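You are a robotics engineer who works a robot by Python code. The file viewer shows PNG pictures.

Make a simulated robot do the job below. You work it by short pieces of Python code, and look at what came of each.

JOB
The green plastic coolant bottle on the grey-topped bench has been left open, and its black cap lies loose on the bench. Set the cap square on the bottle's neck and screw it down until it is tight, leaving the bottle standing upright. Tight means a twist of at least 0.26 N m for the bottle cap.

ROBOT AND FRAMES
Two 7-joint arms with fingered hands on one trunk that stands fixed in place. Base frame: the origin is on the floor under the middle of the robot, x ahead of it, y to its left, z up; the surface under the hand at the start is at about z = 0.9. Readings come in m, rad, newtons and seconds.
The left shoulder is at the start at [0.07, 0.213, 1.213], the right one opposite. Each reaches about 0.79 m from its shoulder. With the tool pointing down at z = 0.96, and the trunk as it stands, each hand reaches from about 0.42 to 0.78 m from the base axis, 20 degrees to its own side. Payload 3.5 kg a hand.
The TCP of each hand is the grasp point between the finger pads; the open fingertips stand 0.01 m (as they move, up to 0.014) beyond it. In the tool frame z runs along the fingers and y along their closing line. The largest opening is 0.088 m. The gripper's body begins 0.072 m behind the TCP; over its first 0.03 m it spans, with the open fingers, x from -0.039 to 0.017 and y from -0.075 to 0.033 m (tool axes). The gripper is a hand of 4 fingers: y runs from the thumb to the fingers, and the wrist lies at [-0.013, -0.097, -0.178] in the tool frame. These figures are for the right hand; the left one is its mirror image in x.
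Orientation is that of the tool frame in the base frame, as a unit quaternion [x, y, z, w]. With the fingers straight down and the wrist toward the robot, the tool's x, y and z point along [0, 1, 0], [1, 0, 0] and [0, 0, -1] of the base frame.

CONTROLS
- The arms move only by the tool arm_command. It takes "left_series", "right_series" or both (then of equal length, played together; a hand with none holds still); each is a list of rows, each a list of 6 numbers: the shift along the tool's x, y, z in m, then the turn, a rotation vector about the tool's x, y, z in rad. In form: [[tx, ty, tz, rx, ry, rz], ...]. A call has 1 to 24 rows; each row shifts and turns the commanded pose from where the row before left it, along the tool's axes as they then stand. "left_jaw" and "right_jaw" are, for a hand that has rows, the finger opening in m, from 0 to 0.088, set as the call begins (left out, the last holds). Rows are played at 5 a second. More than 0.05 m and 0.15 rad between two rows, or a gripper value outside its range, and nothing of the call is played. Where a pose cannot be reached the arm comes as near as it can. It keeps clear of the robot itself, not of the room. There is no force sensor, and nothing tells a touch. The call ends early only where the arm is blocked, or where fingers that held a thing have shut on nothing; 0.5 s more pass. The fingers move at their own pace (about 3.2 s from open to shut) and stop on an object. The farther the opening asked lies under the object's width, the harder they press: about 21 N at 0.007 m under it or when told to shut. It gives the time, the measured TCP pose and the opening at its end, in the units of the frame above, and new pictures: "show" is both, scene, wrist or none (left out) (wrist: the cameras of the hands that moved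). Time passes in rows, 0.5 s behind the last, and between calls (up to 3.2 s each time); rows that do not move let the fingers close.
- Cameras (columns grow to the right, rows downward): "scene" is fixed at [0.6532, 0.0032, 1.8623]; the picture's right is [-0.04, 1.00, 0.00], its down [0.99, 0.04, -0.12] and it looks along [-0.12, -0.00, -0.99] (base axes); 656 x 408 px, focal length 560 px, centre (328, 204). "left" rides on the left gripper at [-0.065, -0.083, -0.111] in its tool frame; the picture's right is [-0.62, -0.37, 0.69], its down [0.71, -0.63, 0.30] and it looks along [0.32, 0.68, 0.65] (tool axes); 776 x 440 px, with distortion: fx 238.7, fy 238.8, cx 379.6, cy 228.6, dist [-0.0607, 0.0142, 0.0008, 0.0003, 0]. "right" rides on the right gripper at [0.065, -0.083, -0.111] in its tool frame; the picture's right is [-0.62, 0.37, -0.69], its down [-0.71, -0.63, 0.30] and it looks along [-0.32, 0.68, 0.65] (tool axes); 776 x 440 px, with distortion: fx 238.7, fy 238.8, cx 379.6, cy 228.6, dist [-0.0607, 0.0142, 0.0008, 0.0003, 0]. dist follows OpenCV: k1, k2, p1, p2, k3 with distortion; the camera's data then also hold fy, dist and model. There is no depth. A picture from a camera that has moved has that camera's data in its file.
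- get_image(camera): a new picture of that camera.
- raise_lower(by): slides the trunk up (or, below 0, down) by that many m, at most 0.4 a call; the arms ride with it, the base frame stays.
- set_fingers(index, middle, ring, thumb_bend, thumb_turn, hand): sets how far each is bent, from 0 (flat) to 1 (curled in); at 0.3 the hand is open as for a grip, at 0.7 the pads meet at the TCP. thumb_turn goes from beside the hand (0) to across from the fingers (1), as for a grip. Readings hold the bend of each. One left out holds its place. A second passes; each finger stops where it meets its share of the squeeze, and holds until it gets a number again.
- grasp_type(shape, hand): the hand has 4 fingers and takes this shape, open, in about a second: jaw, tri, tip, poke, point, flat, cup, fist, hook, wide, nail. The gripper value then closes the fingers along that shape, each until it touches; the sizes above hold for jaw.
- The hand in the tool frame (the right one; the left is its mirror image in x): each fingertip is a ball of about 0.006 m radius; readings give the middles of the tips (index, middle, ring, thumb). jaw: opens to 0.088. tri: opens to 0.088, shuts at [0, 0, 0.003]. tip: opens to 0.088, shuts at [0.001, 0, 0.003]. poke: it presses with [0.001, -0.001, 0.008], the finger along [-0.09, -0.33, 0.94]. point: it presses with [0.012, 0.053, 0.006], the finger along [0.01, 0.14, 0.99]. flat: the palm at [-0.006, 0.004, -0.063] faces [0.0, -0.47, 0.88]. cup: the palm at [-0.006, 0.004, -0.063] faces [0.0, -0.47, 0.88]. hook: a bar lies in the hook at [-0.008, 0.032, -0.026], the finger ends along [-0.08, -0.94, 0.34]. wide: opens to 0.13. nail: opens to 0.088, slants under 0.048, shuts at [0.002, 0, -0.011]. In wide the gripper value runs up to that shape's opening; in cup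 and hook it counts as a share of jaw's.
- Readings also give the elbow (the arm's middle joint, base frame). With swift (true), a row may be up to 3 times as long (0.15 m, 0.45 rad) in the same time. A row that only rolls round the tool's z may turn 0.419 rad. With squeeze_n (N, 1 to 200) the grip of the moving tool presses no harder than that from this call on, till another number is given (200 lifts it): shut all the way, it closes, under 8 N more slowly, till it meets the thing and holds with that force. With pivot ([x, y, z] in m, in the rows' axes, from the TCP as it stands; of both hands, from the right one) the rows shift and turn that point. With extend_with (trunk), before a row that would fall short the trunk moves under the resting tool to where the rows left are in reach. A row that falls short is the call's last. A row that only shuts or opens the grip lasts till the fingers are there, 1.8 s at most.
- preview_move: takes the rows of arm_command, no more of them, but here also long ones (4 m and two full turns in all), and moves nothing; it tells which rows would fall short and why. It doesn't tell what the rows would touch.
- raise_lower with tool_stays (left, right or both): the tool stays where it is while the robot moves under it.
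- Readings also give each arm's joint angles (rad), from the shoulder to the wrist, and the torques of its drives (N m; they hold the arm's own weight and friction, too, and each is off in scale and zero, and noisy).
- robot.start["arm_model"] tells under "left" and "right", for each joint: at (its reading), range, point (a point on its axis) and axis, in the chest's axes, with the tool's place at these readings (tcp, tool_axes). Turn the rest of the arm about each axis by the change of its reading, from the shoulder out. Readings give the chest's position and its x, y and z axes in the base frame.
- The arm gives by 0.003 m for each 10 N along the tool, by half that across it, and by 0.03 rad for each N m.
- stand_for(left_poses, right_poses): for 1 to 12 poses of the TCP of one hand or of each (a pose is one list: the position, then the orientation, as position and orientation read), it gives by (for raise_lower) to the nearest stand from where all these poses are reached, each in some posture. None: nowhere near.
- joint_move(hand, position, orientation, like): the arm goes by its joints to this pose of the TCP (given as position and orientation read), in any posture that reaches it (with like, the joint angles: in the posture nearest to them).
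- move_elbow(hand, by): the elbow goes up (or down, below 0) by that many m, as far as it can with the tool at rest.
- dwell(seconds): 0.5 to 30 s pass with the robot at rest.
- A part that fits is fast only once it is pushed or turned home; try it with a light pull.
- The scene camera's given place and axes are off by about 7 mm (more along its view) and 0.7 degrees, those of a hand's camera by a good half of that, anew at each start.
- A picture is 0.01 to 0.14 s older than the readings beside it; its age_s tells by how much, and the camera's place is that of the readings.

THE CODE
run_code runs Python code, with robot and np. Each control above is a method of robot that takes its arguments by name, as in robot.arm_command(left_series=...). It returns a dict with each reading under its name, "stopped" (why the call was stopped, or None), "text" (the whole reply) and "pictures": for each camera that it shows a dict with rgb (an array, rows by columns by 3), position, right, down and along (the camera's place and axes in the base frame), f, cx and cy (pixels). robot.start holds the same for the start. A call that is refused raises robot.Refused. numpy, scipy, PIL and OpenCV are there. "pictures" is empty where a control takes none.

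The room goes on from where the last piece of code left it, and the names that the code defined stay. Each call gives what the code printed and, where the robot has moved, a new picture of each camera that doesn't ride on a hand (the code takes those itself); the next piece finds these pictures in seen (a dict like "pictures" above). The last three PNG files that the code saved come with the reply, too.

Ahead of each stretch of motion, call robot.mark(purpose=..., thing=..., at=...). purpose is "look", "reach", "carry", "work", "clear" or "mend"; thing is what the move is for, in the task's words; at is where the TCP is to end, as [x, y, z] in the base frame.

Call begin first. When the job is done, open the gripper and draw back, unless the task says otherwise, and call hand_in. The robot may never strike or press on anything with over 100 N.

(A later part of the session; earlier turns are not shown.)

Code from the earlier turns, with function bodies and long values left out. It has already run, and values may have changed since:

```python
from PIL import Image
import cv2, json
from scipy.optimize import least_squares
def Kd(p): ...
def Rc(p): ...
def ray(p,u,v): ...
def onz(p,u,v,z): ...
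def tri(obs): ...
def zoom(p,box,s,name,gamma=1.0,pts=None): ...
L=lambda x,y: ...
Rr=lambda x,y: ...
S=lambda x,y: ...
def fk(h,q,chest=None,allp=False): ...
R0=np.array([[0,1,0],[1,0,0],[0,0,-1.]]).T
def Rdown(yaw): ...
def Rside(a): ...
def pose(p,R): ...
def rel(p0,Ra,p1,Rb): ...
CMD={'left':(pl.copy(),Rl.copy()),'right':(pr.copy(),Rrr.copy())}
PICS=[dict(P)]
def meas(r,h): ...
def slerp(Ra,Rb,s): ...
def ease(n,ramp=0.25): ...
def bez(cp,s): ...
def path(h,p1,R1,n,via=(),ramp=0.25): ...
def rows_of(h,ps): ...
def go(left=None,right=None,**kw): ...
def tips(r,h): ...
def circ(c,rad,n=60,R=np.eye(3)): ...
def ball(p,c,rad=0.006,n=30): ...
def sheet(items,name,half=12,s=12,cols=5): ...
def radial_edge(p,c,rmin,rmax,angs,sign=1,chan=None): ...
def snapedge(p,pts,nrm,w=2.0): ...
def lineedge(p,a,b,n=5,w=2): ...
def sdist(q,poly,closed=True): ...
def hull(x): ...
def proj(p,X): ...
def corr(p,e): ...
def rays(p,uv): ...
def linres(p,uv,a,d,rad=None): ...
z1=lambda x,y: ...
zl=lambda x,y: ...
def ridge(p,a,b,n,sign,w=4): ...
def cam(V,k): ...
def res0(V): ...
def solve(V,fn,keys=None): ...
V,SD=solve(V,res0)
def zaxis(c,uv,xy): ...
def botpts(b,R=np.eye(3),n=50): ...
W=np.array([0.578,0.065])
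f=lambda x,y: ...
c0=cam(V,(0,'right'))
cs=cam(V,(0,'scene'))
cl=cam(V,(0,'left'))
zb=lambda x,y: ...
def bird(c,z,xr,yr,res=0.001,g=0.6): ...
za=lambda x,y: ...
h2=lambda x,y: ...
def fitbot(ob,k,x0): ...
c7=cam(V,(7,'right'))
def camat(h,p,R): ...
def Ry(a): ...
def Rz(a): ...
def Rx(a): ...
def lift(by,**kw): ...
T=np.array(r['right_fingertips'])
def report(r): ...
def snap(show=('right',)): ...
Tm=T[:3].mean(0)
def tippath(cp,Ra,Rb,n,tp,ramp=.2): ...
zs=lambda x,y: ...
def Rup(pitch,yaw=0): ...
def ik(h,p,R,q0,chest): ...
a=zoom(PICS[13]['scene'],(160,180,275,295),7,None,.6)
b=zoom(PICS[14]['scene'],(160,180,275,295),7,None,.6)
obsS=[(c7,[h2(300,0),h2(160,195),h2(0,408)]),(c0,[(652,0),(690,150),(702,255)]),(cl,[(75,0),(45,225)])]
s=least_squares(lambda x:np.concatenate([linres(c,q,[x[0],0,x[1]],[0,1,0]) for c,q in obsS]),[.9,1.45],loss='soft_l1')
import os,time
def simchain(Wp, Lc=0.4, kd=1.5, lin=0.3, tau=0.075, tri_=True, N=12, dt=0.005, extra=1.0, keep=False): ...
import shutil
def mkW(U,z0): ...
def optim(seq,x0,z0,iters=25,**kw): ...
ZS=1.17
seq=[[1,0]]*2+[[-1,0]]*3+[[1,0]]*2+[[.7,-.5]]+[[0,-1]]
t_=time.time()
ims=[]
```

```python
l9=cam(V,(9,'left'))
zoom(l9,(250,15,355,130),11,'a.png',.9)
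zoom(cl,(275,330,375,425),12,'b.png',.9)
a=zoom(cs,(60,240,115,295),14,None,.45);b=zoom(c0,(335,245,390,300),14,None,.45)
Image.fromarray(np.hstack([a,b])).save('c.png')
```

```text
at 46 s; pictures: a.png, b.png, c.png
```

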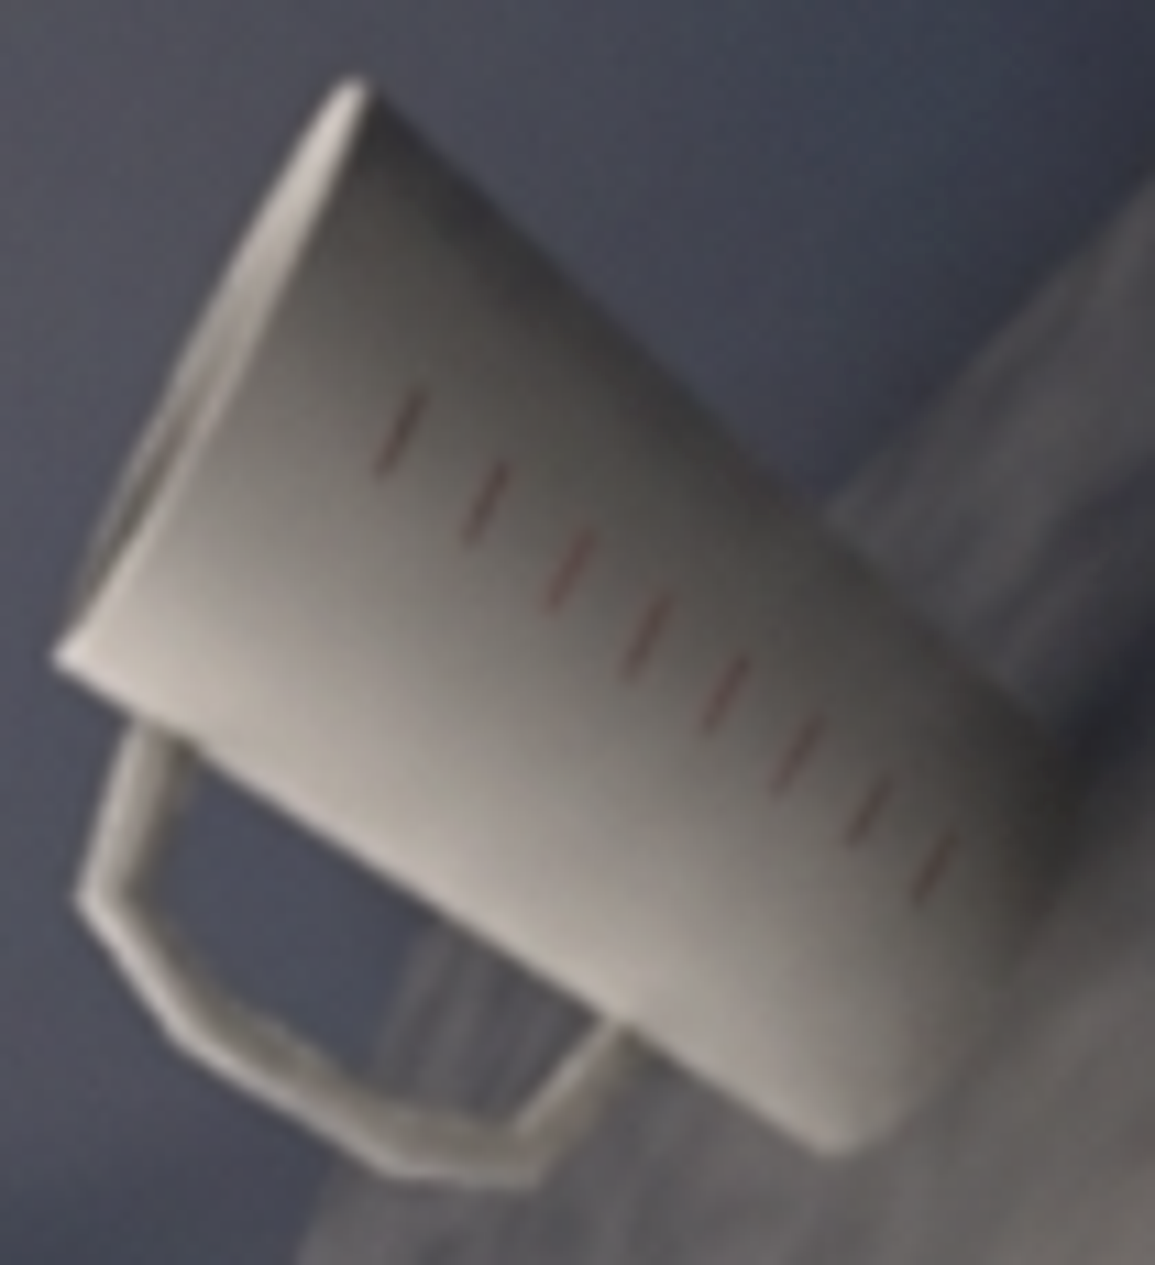

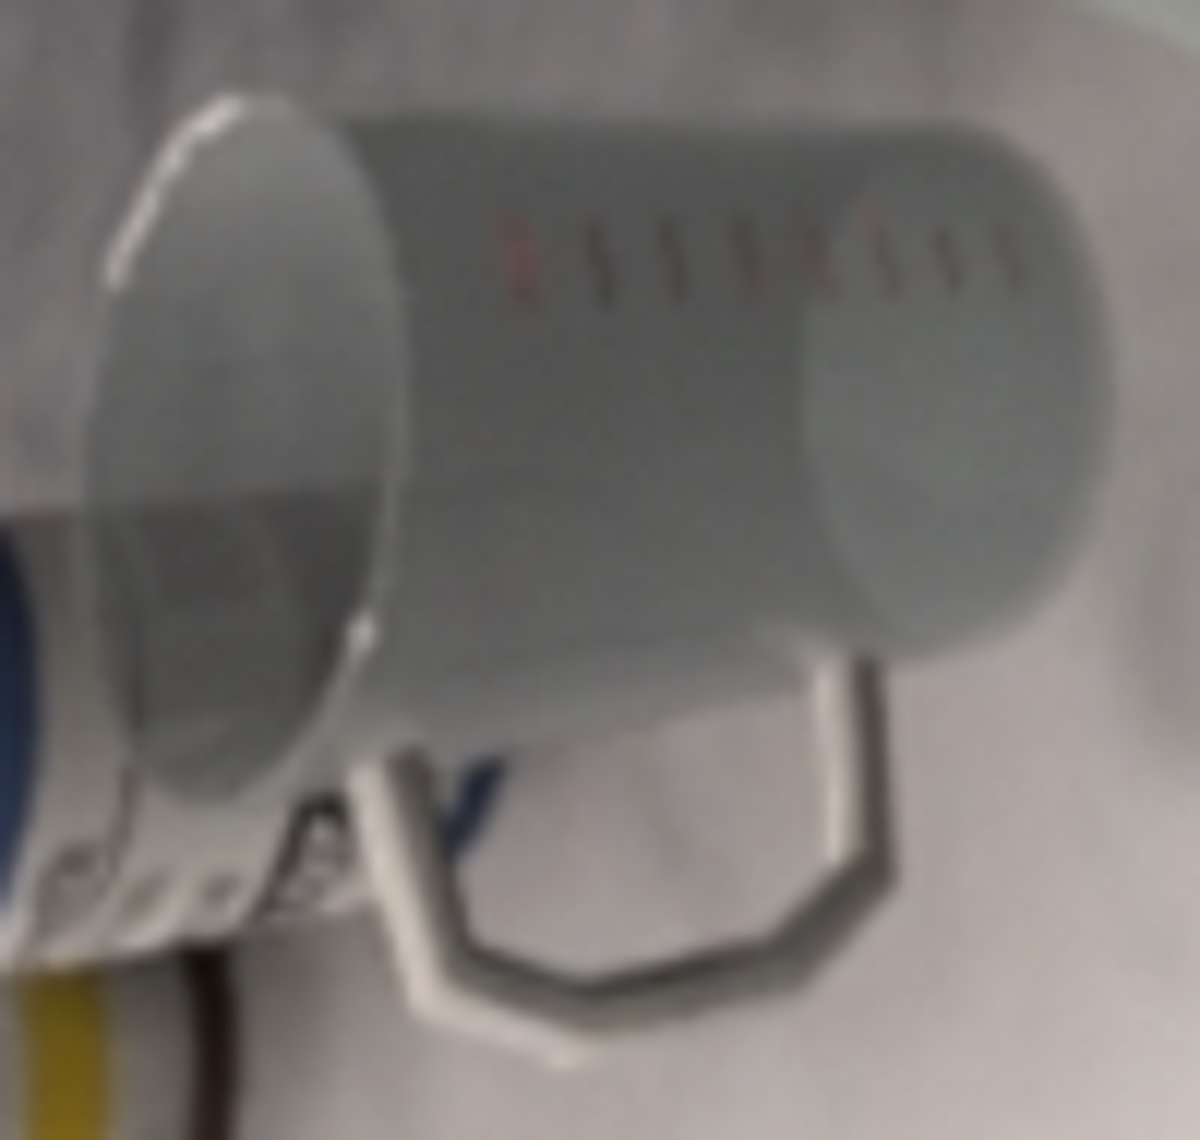

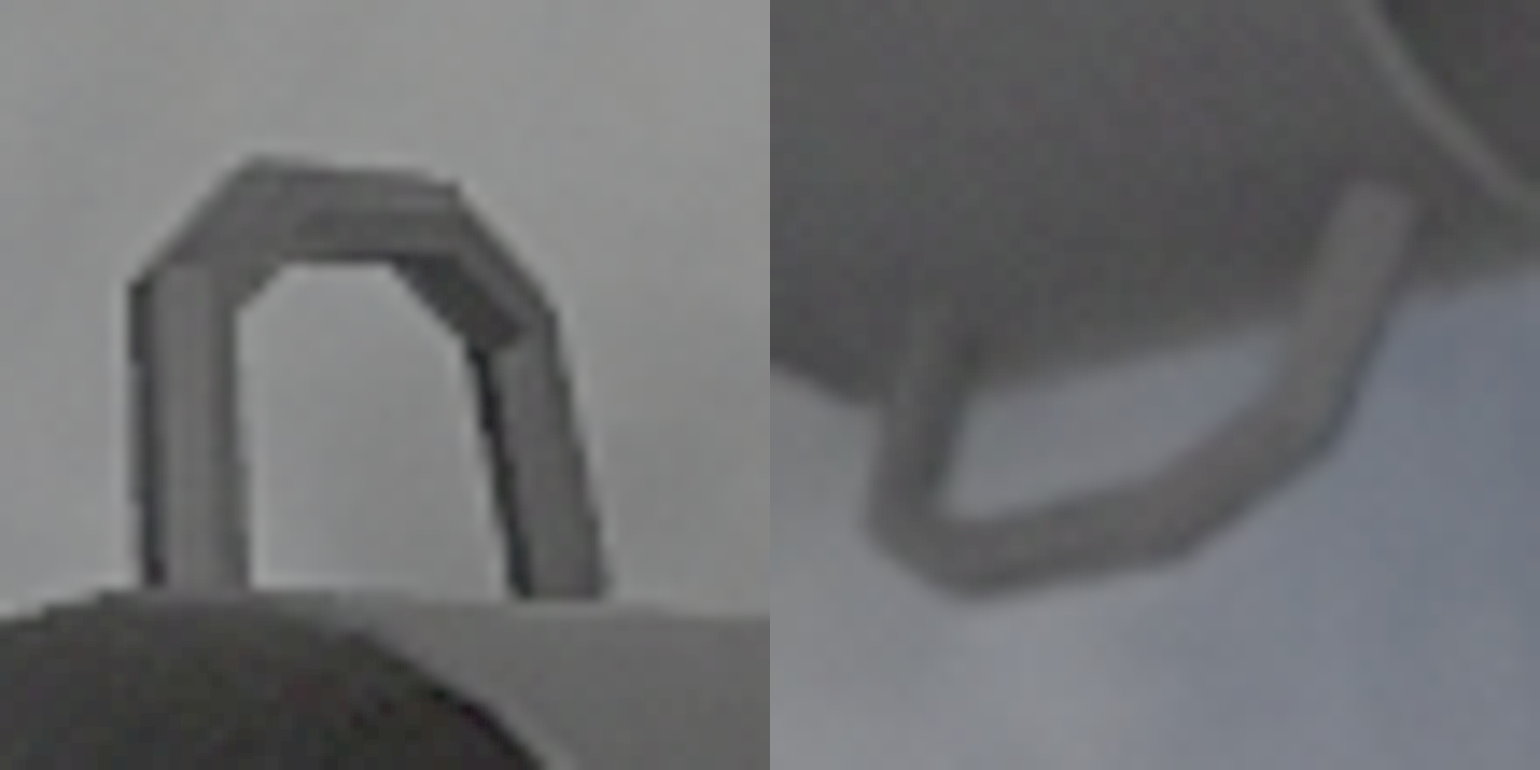

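```python
p,R=CMD['right']; f0=p+R@Tm; print(f0)
R3=Rz(5)@Ry(-27)@R0
ps=tippath([f0-[0,0,.0015],[.74,-.165,.9082],[.876,-.168,.9086]],R,R3,18,Tm)
pv=robot.preview_move(right_series=rows_of('right',ps));print(pv['text'])
print('min thumb-bottle',min(np.linalg.norm((a+b@T[3])[:2]-W) for a,b in ps),'cam',min(np.linalg.norm((a+b@[.065,-.083,-.111])[:2]-W) for a,b in ps))
if 'every row is in reach' in pv['text']:
    robot.mark(purpose='mend',thing='red rag, to fetch the black cap',at=ps[-1][0].tolist())
    r=go(right=ps)
    D=snap(); zoom(D['scene'],(120,280,340,408),6,'a.png',.7)
```

```text
[ 0.635  -0.19    0.9095]
every row is in reach
right fingertips at the last pose, as now bent (base frame): [[0.873, -0.155, 0.907], [0.878, -0.17, 0.906], [0.877, -0.183, 0.909], [0.752, -0.08, 0.931]]
min thumb-bottle 0.14568552398563922 cam 0.17004584535024675
t 50.2 stopped None chest [0.0032, 0.0014, 1.0224]
right [ 0.8278 -0.1637  0.8829] err mm [ 2.3 -0.3  0.1] rot [-0.0043 -0.0079 -0.0011] w 0.1301 bend [0.25, 0.24, 0.25, 0.06, 0.01]
   tips [[0.0056, 0.0551, -0.001], [-0.0097, 0.0586, 0.002], [-0.0229, 0.057, -0.0023], [0.091, -0.0357, -0.0737]]
   q [1.655, 0.021, 0.637, 0.271, 0.232, -0.216, -0.654] tau [15.19, 0.33, 1.25, -3.89, -0.25, 0.04, 0.03]
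at 50 s; pictures: scene, right.png, a.png
```

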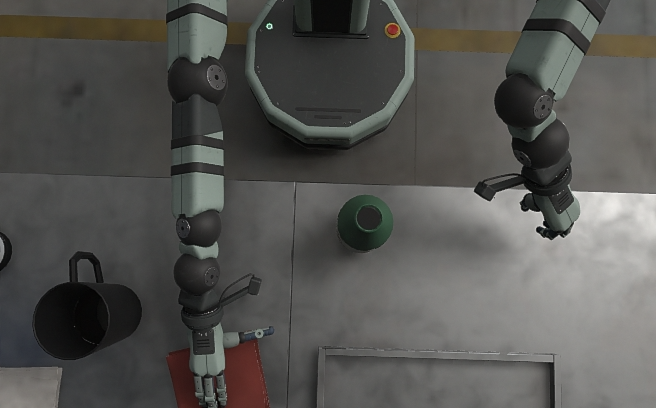

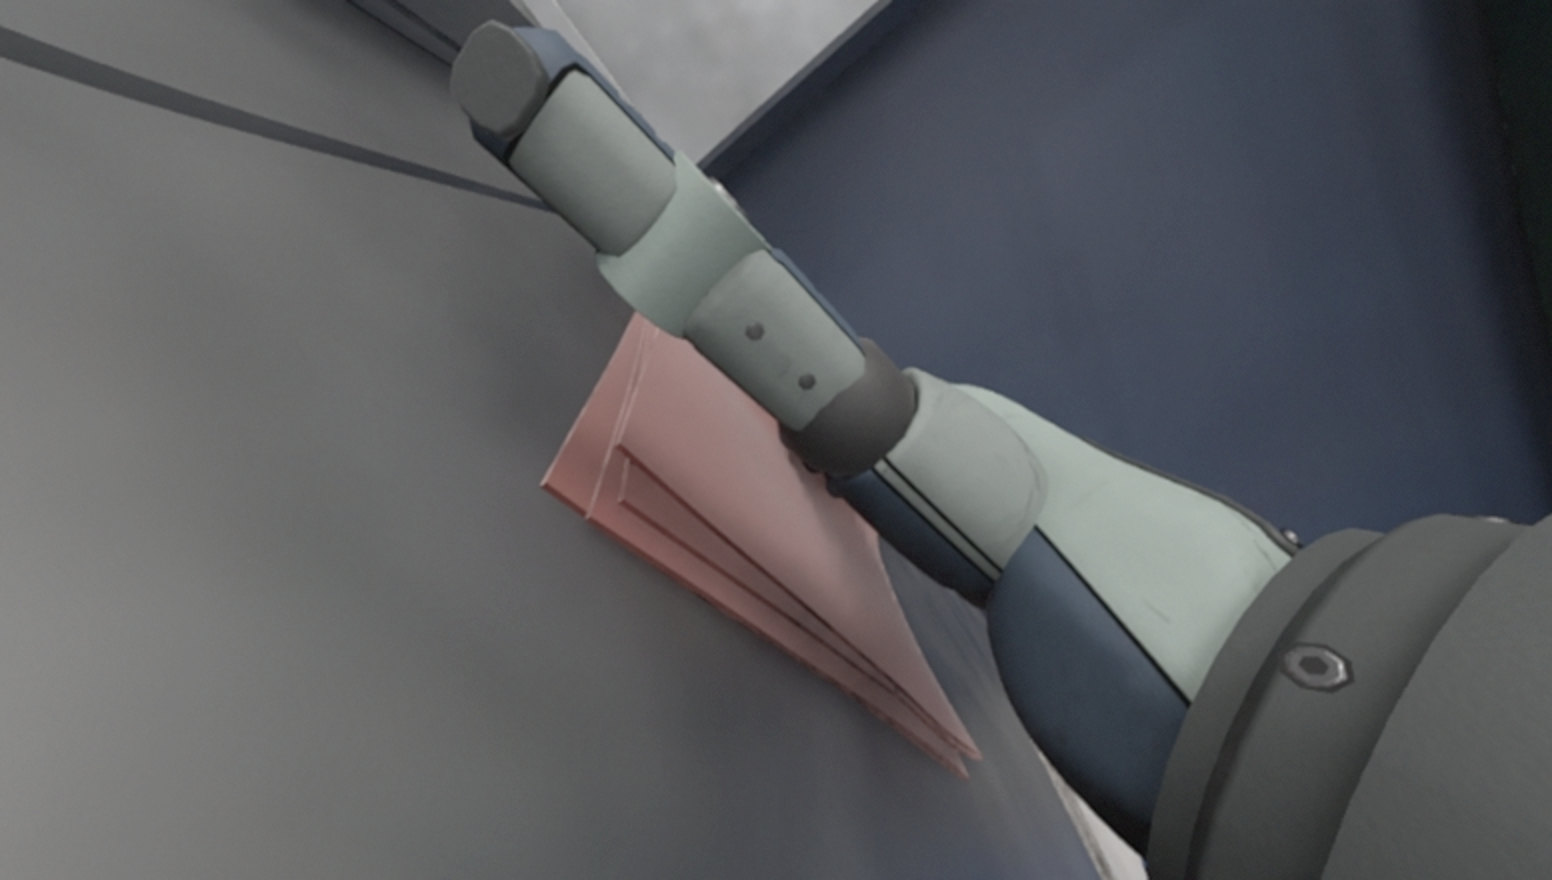

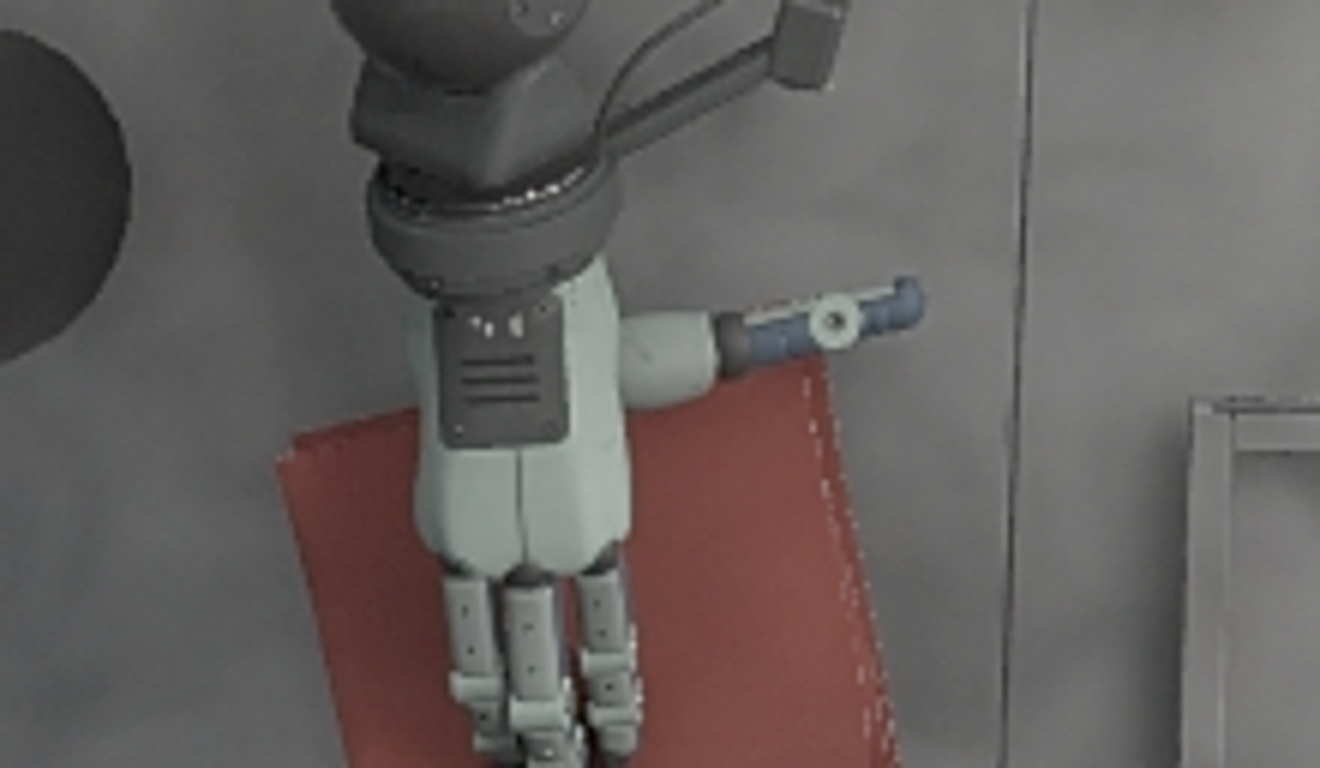

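```python
def hop(f1,Rb,n=6,hgt=.03):
    p,R=CMD['right']; f0=p+R@Tm; f1=np.array(f1)
    return tippath([f0,f0+[0,0,hgt],f0+[0,0,hgt*1.2],f1+[0,0,hgt*1.2],f1+[0,0,hgt],f1],R,Rb,n,Tm,.3)
def slide(f1,Rb,n,via=()):
    p,R=CMD['right']; f0=p+R@Tm
    return tippath([f0,*via,np.array(f1)],R,Rb,n,Tm)
def RF(yaw,pitch=27,roll=0): return Rz(yaw)@Rx(roll)@Ry(-pitch)@R0
r=go(right=hop([.787,-.143,.908],RF(-4,27,3),7))
A=snap(())
r=go(right=slide([.787,-.143,.908],RF(8,27,3),4))
D=snap()
Image.fromarray(np.hstack([zoom(X_['scene'],(150,300,300,408),5,None,.7) for X_ in (A,D)])).save('a.png')
Image.fromarray(np.hstack([zoom(X_['right'],(330,170,490,350),5,None,.7) for X_ in (A,D)])).save('right.png')
```

```text
t 52.1 stopped None chest [0.0027, 0.001, 1.0221]
right [ 0.7374 -0.1294  0.8846] err mm [-0.6 -0.2  1.9] rot [ 0.0008 -0.0114 -0.002 ] w 0.13 bend [0.25, 0.23, 0.25, 0.06, 0.01]
   tips [[0.0056, 0.0551, -0.001], [-0.0104, 0.0596, 0.0014], [-0.0229, 0.057, -0.0023], [0.091, -0.0357, -0.0737]]
   q [2.0, 0.253, 0.808, 1.265, 0.543, 0.431, -0.415] tau [12.74, -0.05, 3.71, -2.22, -0.24, -0.12, 0.06]
t 53.3 stopped None chest [0.0031, -0.0, 1.0224]
right [ 0.7362 -0.1404  0.8848] err mm [ 0.  -0.7  2.1] rot [-0.0006 -0.0147 -0.0056] w 0.1301 bend [0.24, 0.23, 0.25, 0.06, 0.01]
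   tips [[0.0058, 0.0555, 0.0001], [-0.01, 0.0598, 0.0016], [-0.0229, 0.057, -0.0023], [0.0892, -0.0362, -0.0736]]
   q [2.023, 0.367, 0.719, 1.312, 0.253, 0.307, -0.63] tau [12.91, 0.05, 3.93, -2.51, -0.31, -0.19, 0.0]
at 53 s; pictures: scene, a.png, right.png
```

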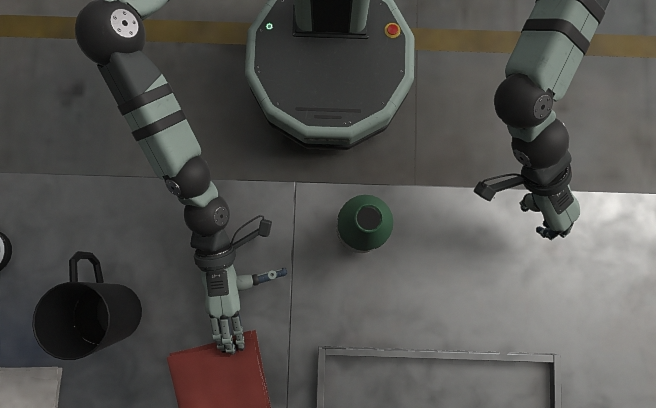

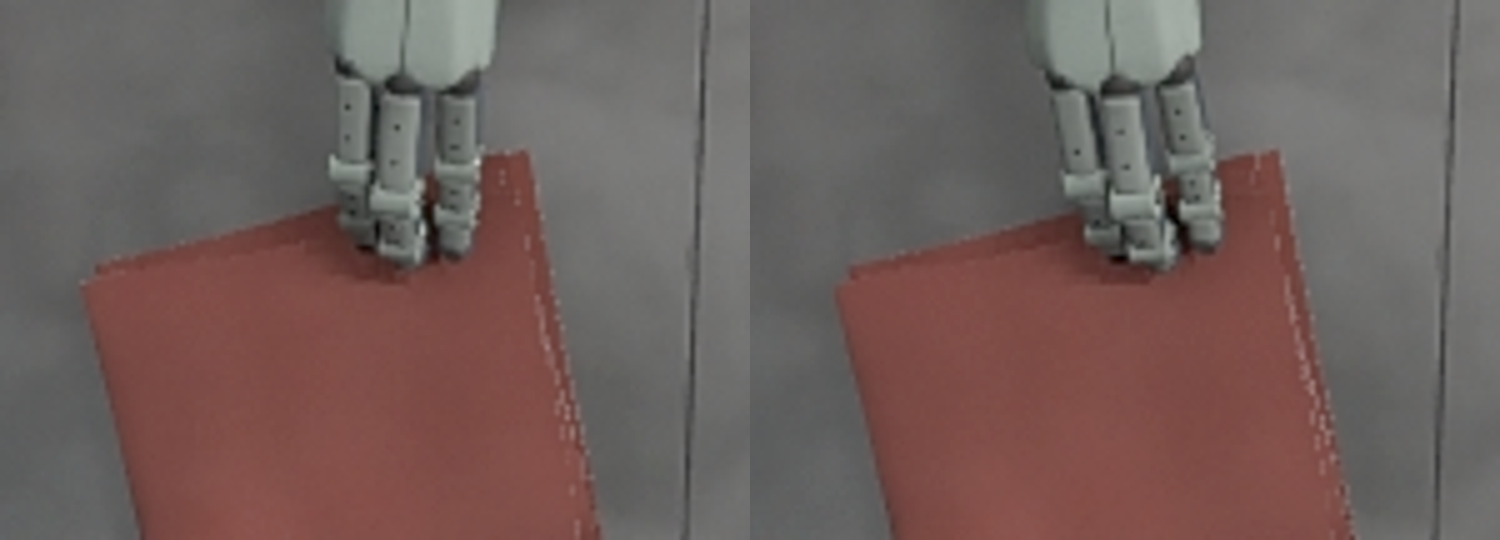

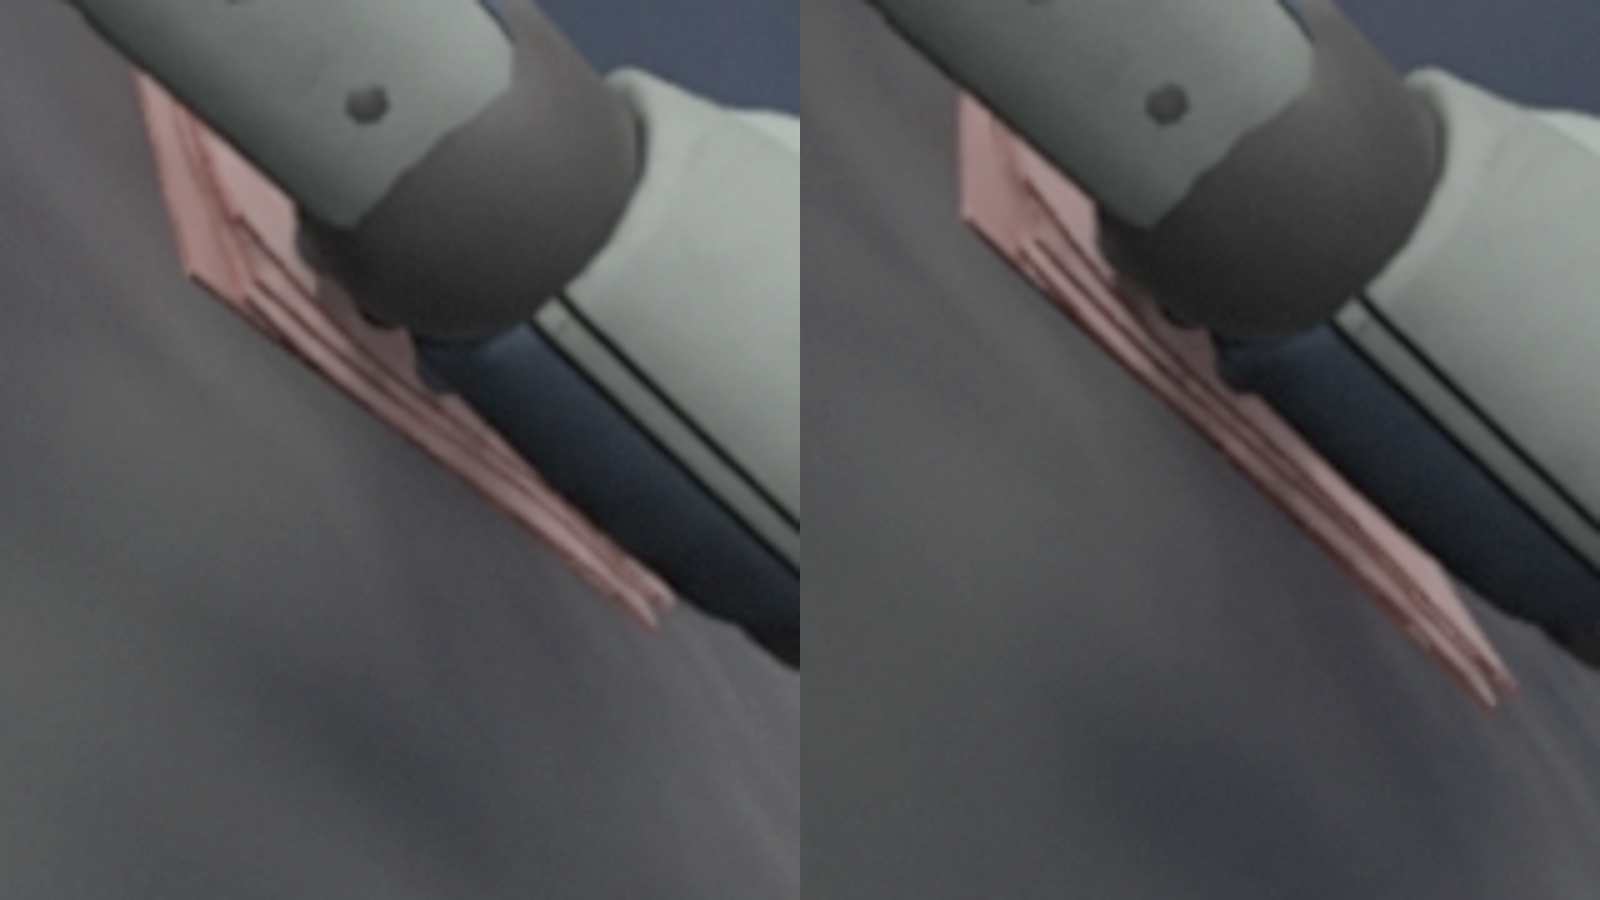

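```python
zs=lambda x,y:(150+(x-750)/5,300+y/5)
e1=onz(D['scene'],*zs(1279,150),.903);e2=onz(D['scene'],*zs(850,265),.903);print(e1,e2,np.interp(-.163,[e2[1],e1[1]],[e2[0],e1[0]]))
r=go(right=hop([.781,-.164,.9086],RF(5,29,2),5,.018))
ps=slide([.882,-.162,.9086],RF(4,30,2),10)
print(robot.preview_move(right_series=rows_of('right',ps))['text'])
r=go(right=ps)
D=snap()
```

```text
[ 0.75657966 -0.10616914  0.903     ] [ 0.79925457 -0.24806549  0.903     ] 0.7736713764142352
t 54.6 stopped None chest [0.0031, 0.0003, 1.0225]
right [ 0.7308 -0.1585  0.8814] err mm [-0.6 -0.2 -0. ] rot [-0.0014 -0.0049 -0.0013] w 0.1297 bend [0.25, 0.23, 0.25, 0.06, 0.01]
   tips [[0.006, 0.0551, -0.0004], [-0.0089, 0.0585, 0.0018], [-0.0229, 0.057, -0.0023], [0.0892, -0.0362, -0.0736]]
   q [2.046, 0.398, 0.693, 1.384, 0.262, 0.398, -0.614] tau [13.17, -0.44, 3.72, -3.15, -0.37, 0.24, -0.03]
every row is in reach
right fingertips at the last pose, as now bent (base frame): [[0.88, -0.149, 0.907], [0.885, -0.163, 0.907], [0.883, -0.177, 0.909], [0.759, -0.073, 0.928]]
t 57.2 stopped None chest [0.0034, 0.0005, 1.0189]
right [ 0.8363 -0.1579  0.8806] err mm [ 3.3 -2.5  0. ] rot [-0.0051 -0.0106 -0.005 ] w 0.1304 bend [0.25, 0.23, 0.25, 0.06, 0.01]
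   tips [[0.006, 0.0551, -0.0004], [-0.0094, 0.0604, 0.0007], [-0.0229, 0.057, -0.0023], [0.0892, -0.0362, -0.0736]]
   q [1.625, -0.019, 0.367, 0.225, 0.105, -0.209, -0.34] tau [16.3, 0.71, 1.11, -4.09, -0.16, 0.09, -0.01]
at 57 s; pictures: scene, right.png
```

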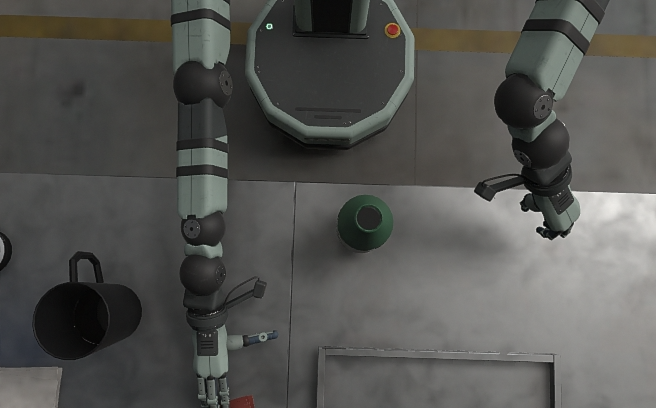

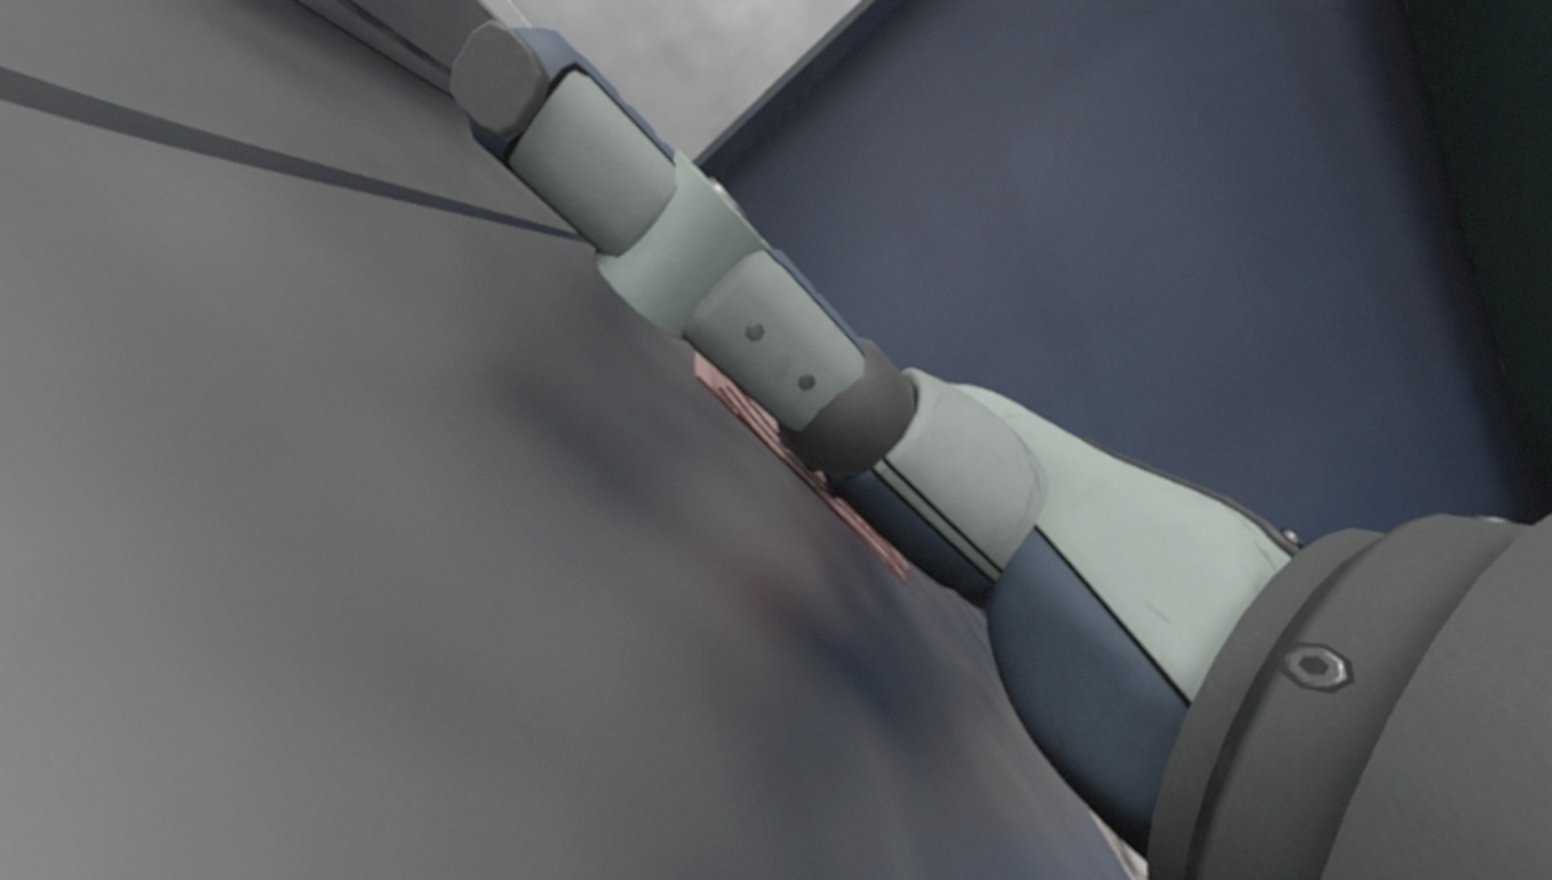

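```python
p,R=CMD['right']
robot.mark(purpose='clear',thing='red rag',at=[.75,-.19,1.04])
r=go(right=path('right',[.75,-.19,1.04],RF(0,35),8,via=[p+[-.005,0,.06]]))
D=snap(); Image.fromarray(bird(D['right'],.904,(.8,1.2),(-.35,.05),.0004)).save('a.png')
print(onz(D['scene'],254,395,.903))
```

```text
t 59.1 stopped None chest [0.0037, 0.0, 1.0225]
right [ 0.7491 -0.1911  1.0386] err mm [-0.9 -1.1 -1.4] rot [ 0.     -0.0013  0.    ] w 0.13 bend [0.25, 0.25, 0.25, 0.06, 0.01]
   tips [[0.006, 0.0551, -0.0004], [-0.0095, 0.0576, 0.0025], [-0.0229, 0.057, -0.0023], [0.0892, -0.0362, -0.0736]]
   q [2.398, 0.168, 0.312, 1.279, 0.218, 0.141, -0.253] tau [14.63, 0.58, 2.19, -5.63, -0.34, 0.64, 0.04]
[ 0.8627336  -0.10389032  0.903     ]
at 59 s; pictures: scene, right.png, a.png
```

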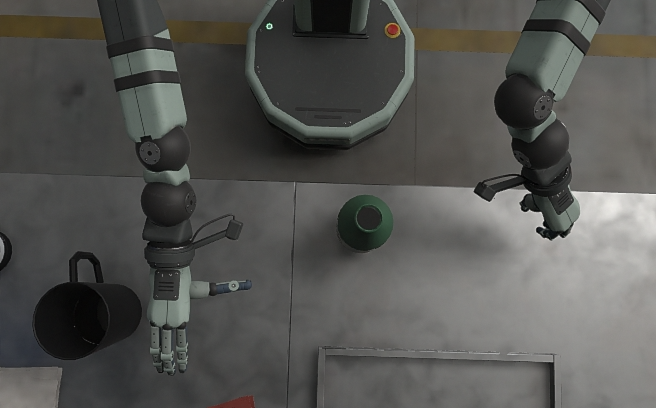

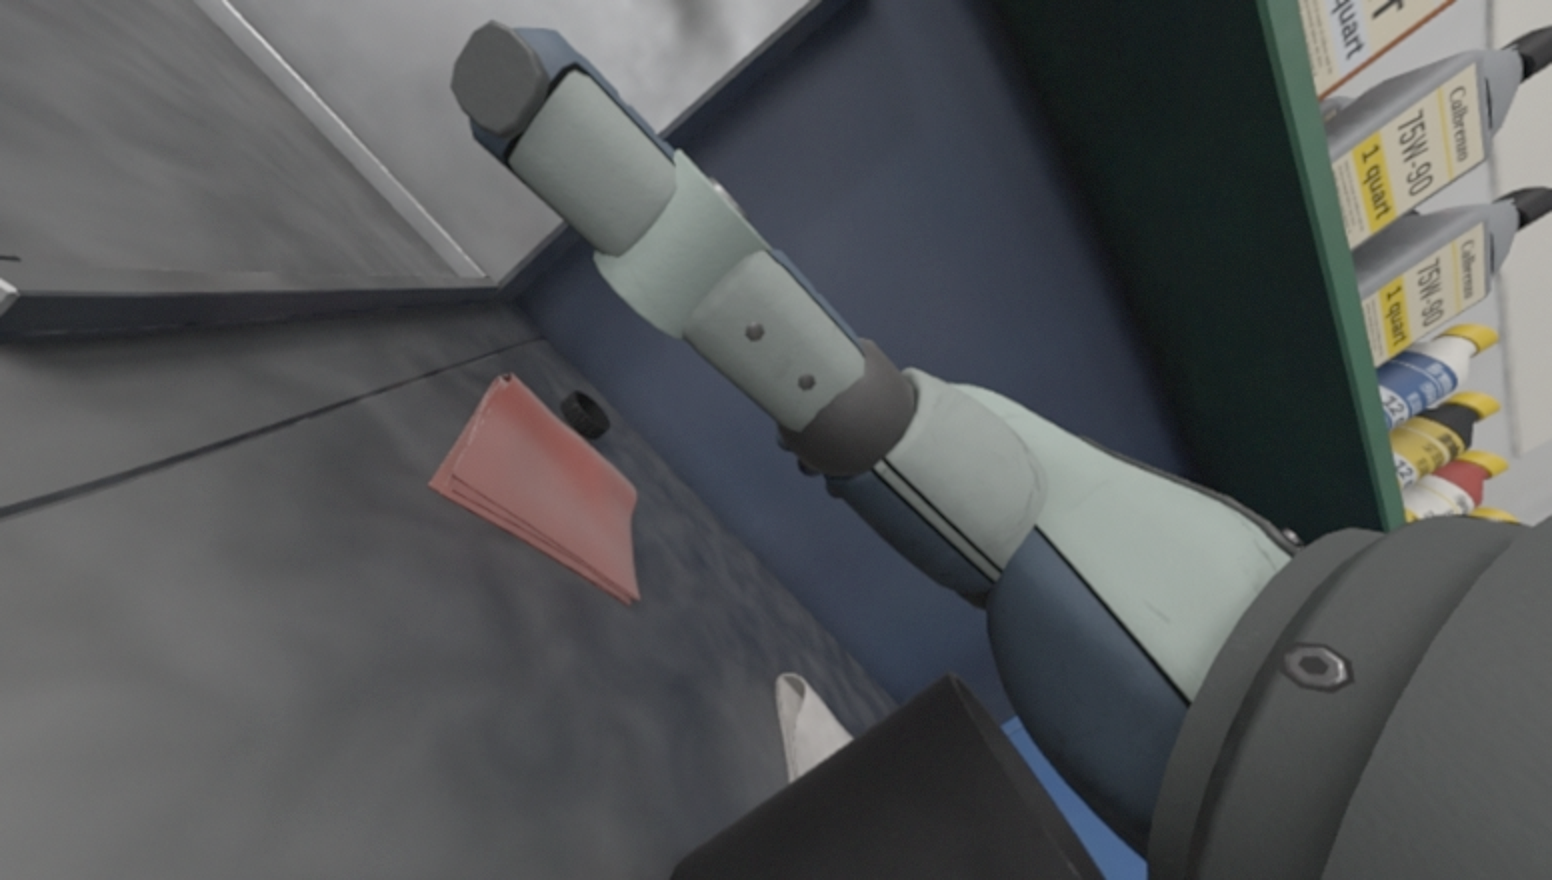

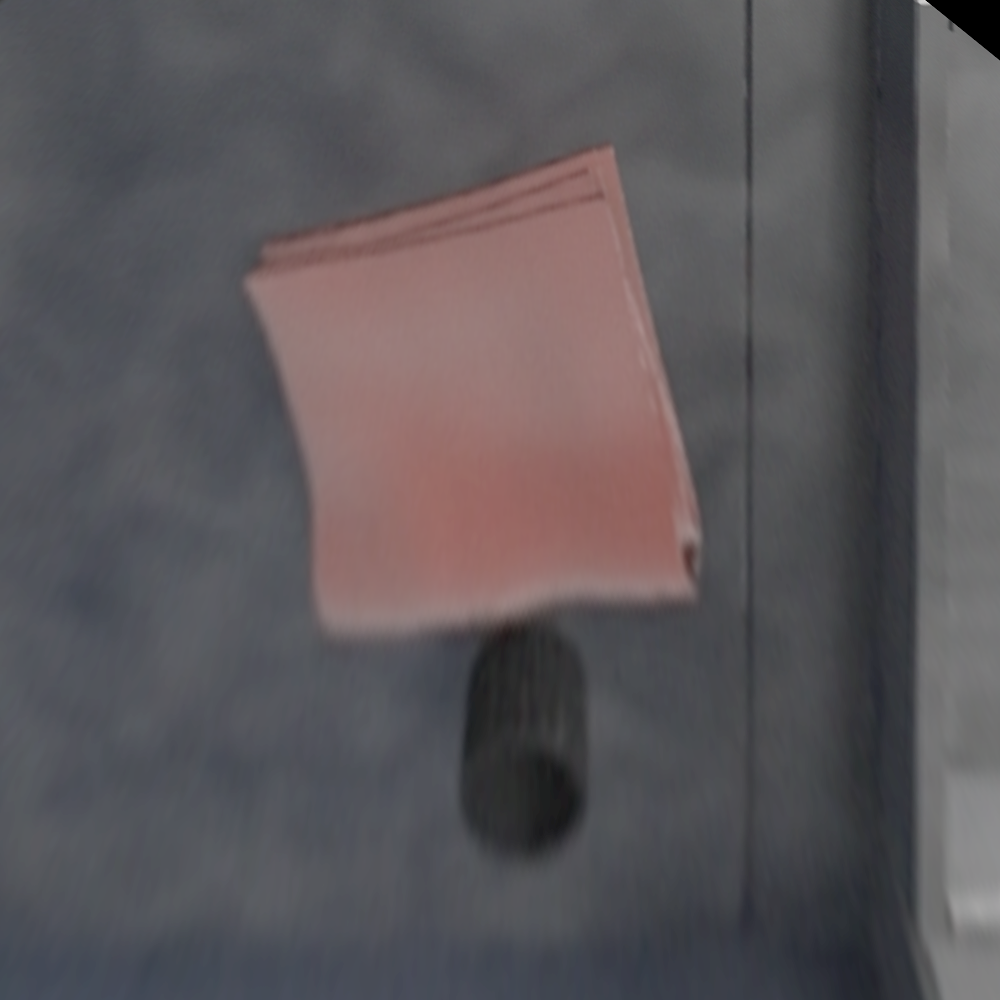

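```python
robot.mark(purpose='mend',thing='red rag, to fetch the black cap',at=[.833,-.12,.881])
Rn=RF(6.5,32,4)
a=slide([.869,-.120,.9082],Rn,7,via=[[.866,-.12,.97]])
sv=CMD['right'];CMD['right']=a[-1]; b=slide([.881,-.120,.9082],Rn,2);CMD['right']=sv
pv=robot.preview_move(right_series=rows_of('right',a+b));print(pv['text'],b[-1][0]+Rn@[.065,-.083,-.111])
if 'every row is in reach' in pv['text']:
    r=go(right=a); r=go(right=b)
    p,R=CMD['right']
    robot.mark(purpose='clear',thing='red rag',at=[.72,-.2,1.09])
    r=go(right=path('right',[.72,-.2,1.09],RF(0,35),9,via=[p+[-.003,0,.07]]))
    D=snap(()); Image.fromarray(bird(D['right'],.904,(.8,1.2),(-.35,.05),.0004)).save('a.png')
```

```text
every row is in reach
right fingertips at the last pose, as now bent (base frame): [[0.878, -0.107, 0.907], [0.884, -0.122, 0.906], [0.882, -0.135, 0.908], [0.753, -0.037, 0.927]] [ 0.69730154 -0.06804513  0.93343419]
t 61.0 stopped None chest [0.0035, 0.0003, 1.0226]
right [ 0.8209 -0.1146  0.8802] err mm [ 0.3 -0.2  1.3] rot [ 0.0005 -0.0037 -0.0037] w 0.13 bend [0.25, 0.23, 0.25, 0.06, 0.01]
   tips [[0.006, 0.0551, -0.0004], [-0.0101, 0.0589, 0.0026], [-0.0229, 0.057, -0.0023], [0.0892, -0.0362, -0.0736]]
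   q [1.791, -0.01, 0.337, 0.62, 0.068, 0.031, -0.246] tau [16.13, 0.77, 1.76, -4.89, -0.34, 0.38, 0.05]
t 61.8 stopped None chest [0.0038, 0.0004, 1.0225]
right [ 0.834  -0.1172  0.8787] err mm [ 1.4 -2.8 -0.2] rot [ 0.0005 -0.0037 -0.0037] w 0.13 bend [0.25, 0.23, 0.25, 0.06, 0.01]
   tips [[0.006, 0.0551, -0.0004], [-0.01, 0.0607, 0.0011], [-0.0229, 0.057, -0.0023], [0.0892, -0.0362, -0.0736]]
   q [1.628, -0.061, 0.323, 0.276, 0.061, -0.141, -0.253] tau [15.85, 0.25, 0.99, -4.85, -0.12, 0.24, 0.08]
t 64.1 stopped None chest [0.0037, 0.0002, 1.024]
right [ 0.7197 -0.2001  1.0901] err mm [-0.3 -0.1  0.1] rot [-0.0005  0.     -0.0031] w 0.13 bend [0.25, 0.25, 0.25, 0.06, 0.01]
   tips [[0.006, 0.0551, -0.0004], [-0.0101, 0.0579, 0.0019], [-0.0229, 0.057, -0.0023], [0.0892, -0.0362, -0.0736]]
   q [2.555, 0.211, 0.328, 1.375, 0.264, 0.082, -0.271] tau [13.08, -0.14, 2.62, -5.79, -0.24, 0.63, 0.04]
at 64 s; pictures: scene, a.png
```

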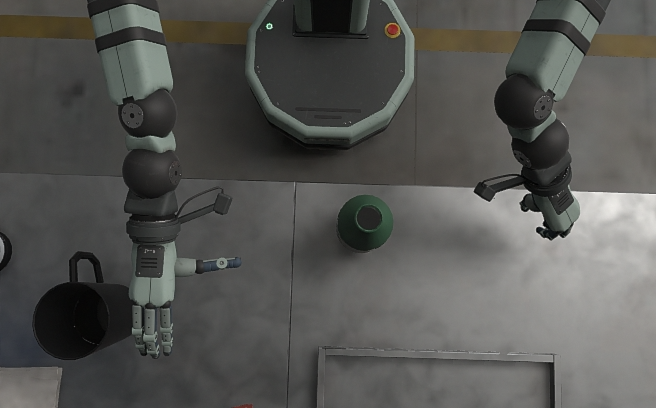

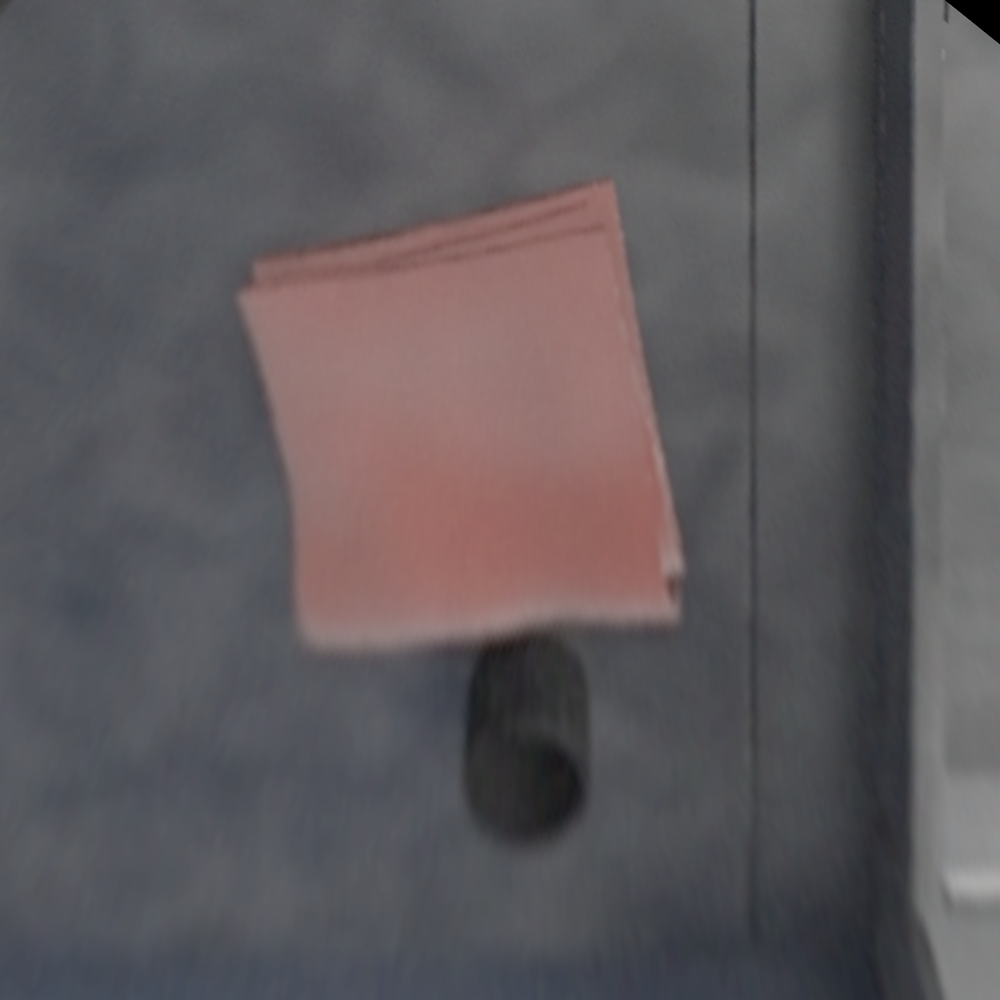

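```python
zj=lambda x,y:(275+x/12,330+y/12)
top=np.array([zj(*q) for q in [(250,95),(160,165),(105,290),(82,480),(110,700),(205,803),(310,735),(378,590),(410,380),(385,190),(320,115)]])
bot=np.array([zj(*q) for q in [(960,122),(1060,190),(1115,380),(1085,540),(1000,630)]])
def jugpts(b,R,n=40,g=(.156,.0545,.047)):
    H=np.array([[.053,.138],[.084,.136],[.095,.115],[.095,.073],[.082,.05],[.049,.048]]); hp=np.vstack([np.linspace(H[i],H[i+1],6) for i in range(5)])
    return np.vstack([circ(np.array(b)+R[:,2]*g[0],g[1],n,R),circ(b,g[2],n,R),b+np.c_[hp[:,0],0*hp[:,0],hp[:,1]]@R.T])
s=least_squares(lambda x:np.r_[sdist(top,proj(cl,circ([x[0],x[1],.9005+x[2]],x[3]))),sdist(bot,proj(cl,circ([x[0],x[1],.9005],x[4])))],[.65,.63,.156,.054,.047]);print(s.x,np.round(s.fun,1))
J0=s.x[:2]
hp=[zj(*q) for q in [(390,765),(445,985),(585,1020),(785,960),(862,862),(848,660)]]
for ang in (175,180,185,190):
    d=Rz(ang)[:,0];n=Rz(ang)[:,1];out=[]
    for q in hp:
        o,w=ray(cl,*q);X=o+w*((np.r_[J0,0]-o)@n)/(w@n);out.append([(X-np.r_[J0,0])@d,X[2]-.9005])
    print(ang,np.round(out,3).tolist())
zoom(cl,(275,330,375,425),10,'a.png',.9,proj(cl,jugpts(np.r_[J0,.9005],Rz(183))))
zoom(l9,(170,130,320,230),8,'b.png',.9,proj(l9,jugpts(np.r_[J0,.9005],Rz(183))))
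```

```text
[0.65046082 0.62822196 0.15911696 0.05362559 0.04728554] [-0.5  0.3  0.5 -0.   0.1  0.1 -0.2  0.1  0.5  0.8 -0.7  0.3 -0.1  0.1
  0.1 -0.3]
175 [[0.053, 0.137], [0.085, 0.132], [0.094, 0.108], [0.092, 0.068], [0.081, 0.048], [0.048, 0.041]]
180 [[0.055, 0.14], [0.087, 0.137], [0.096, 0.114], [0.094, 0.074], [0.082, 0.053], [0.05, 0.045]]
185 [[0.057, 0.143], [0.089, 0.142], [0.098, 0.12], [0.096, 0.081], [0.085, 0.06], [0.051, 0.049]]
190 [[0.059, 0.147], [0.092, 0.147], [0.101, 0.126], [0.1, 0.088], [0.088, 0.066], [0.054, 0.053]]
at 64 s; pictures: a.png, b.png
```

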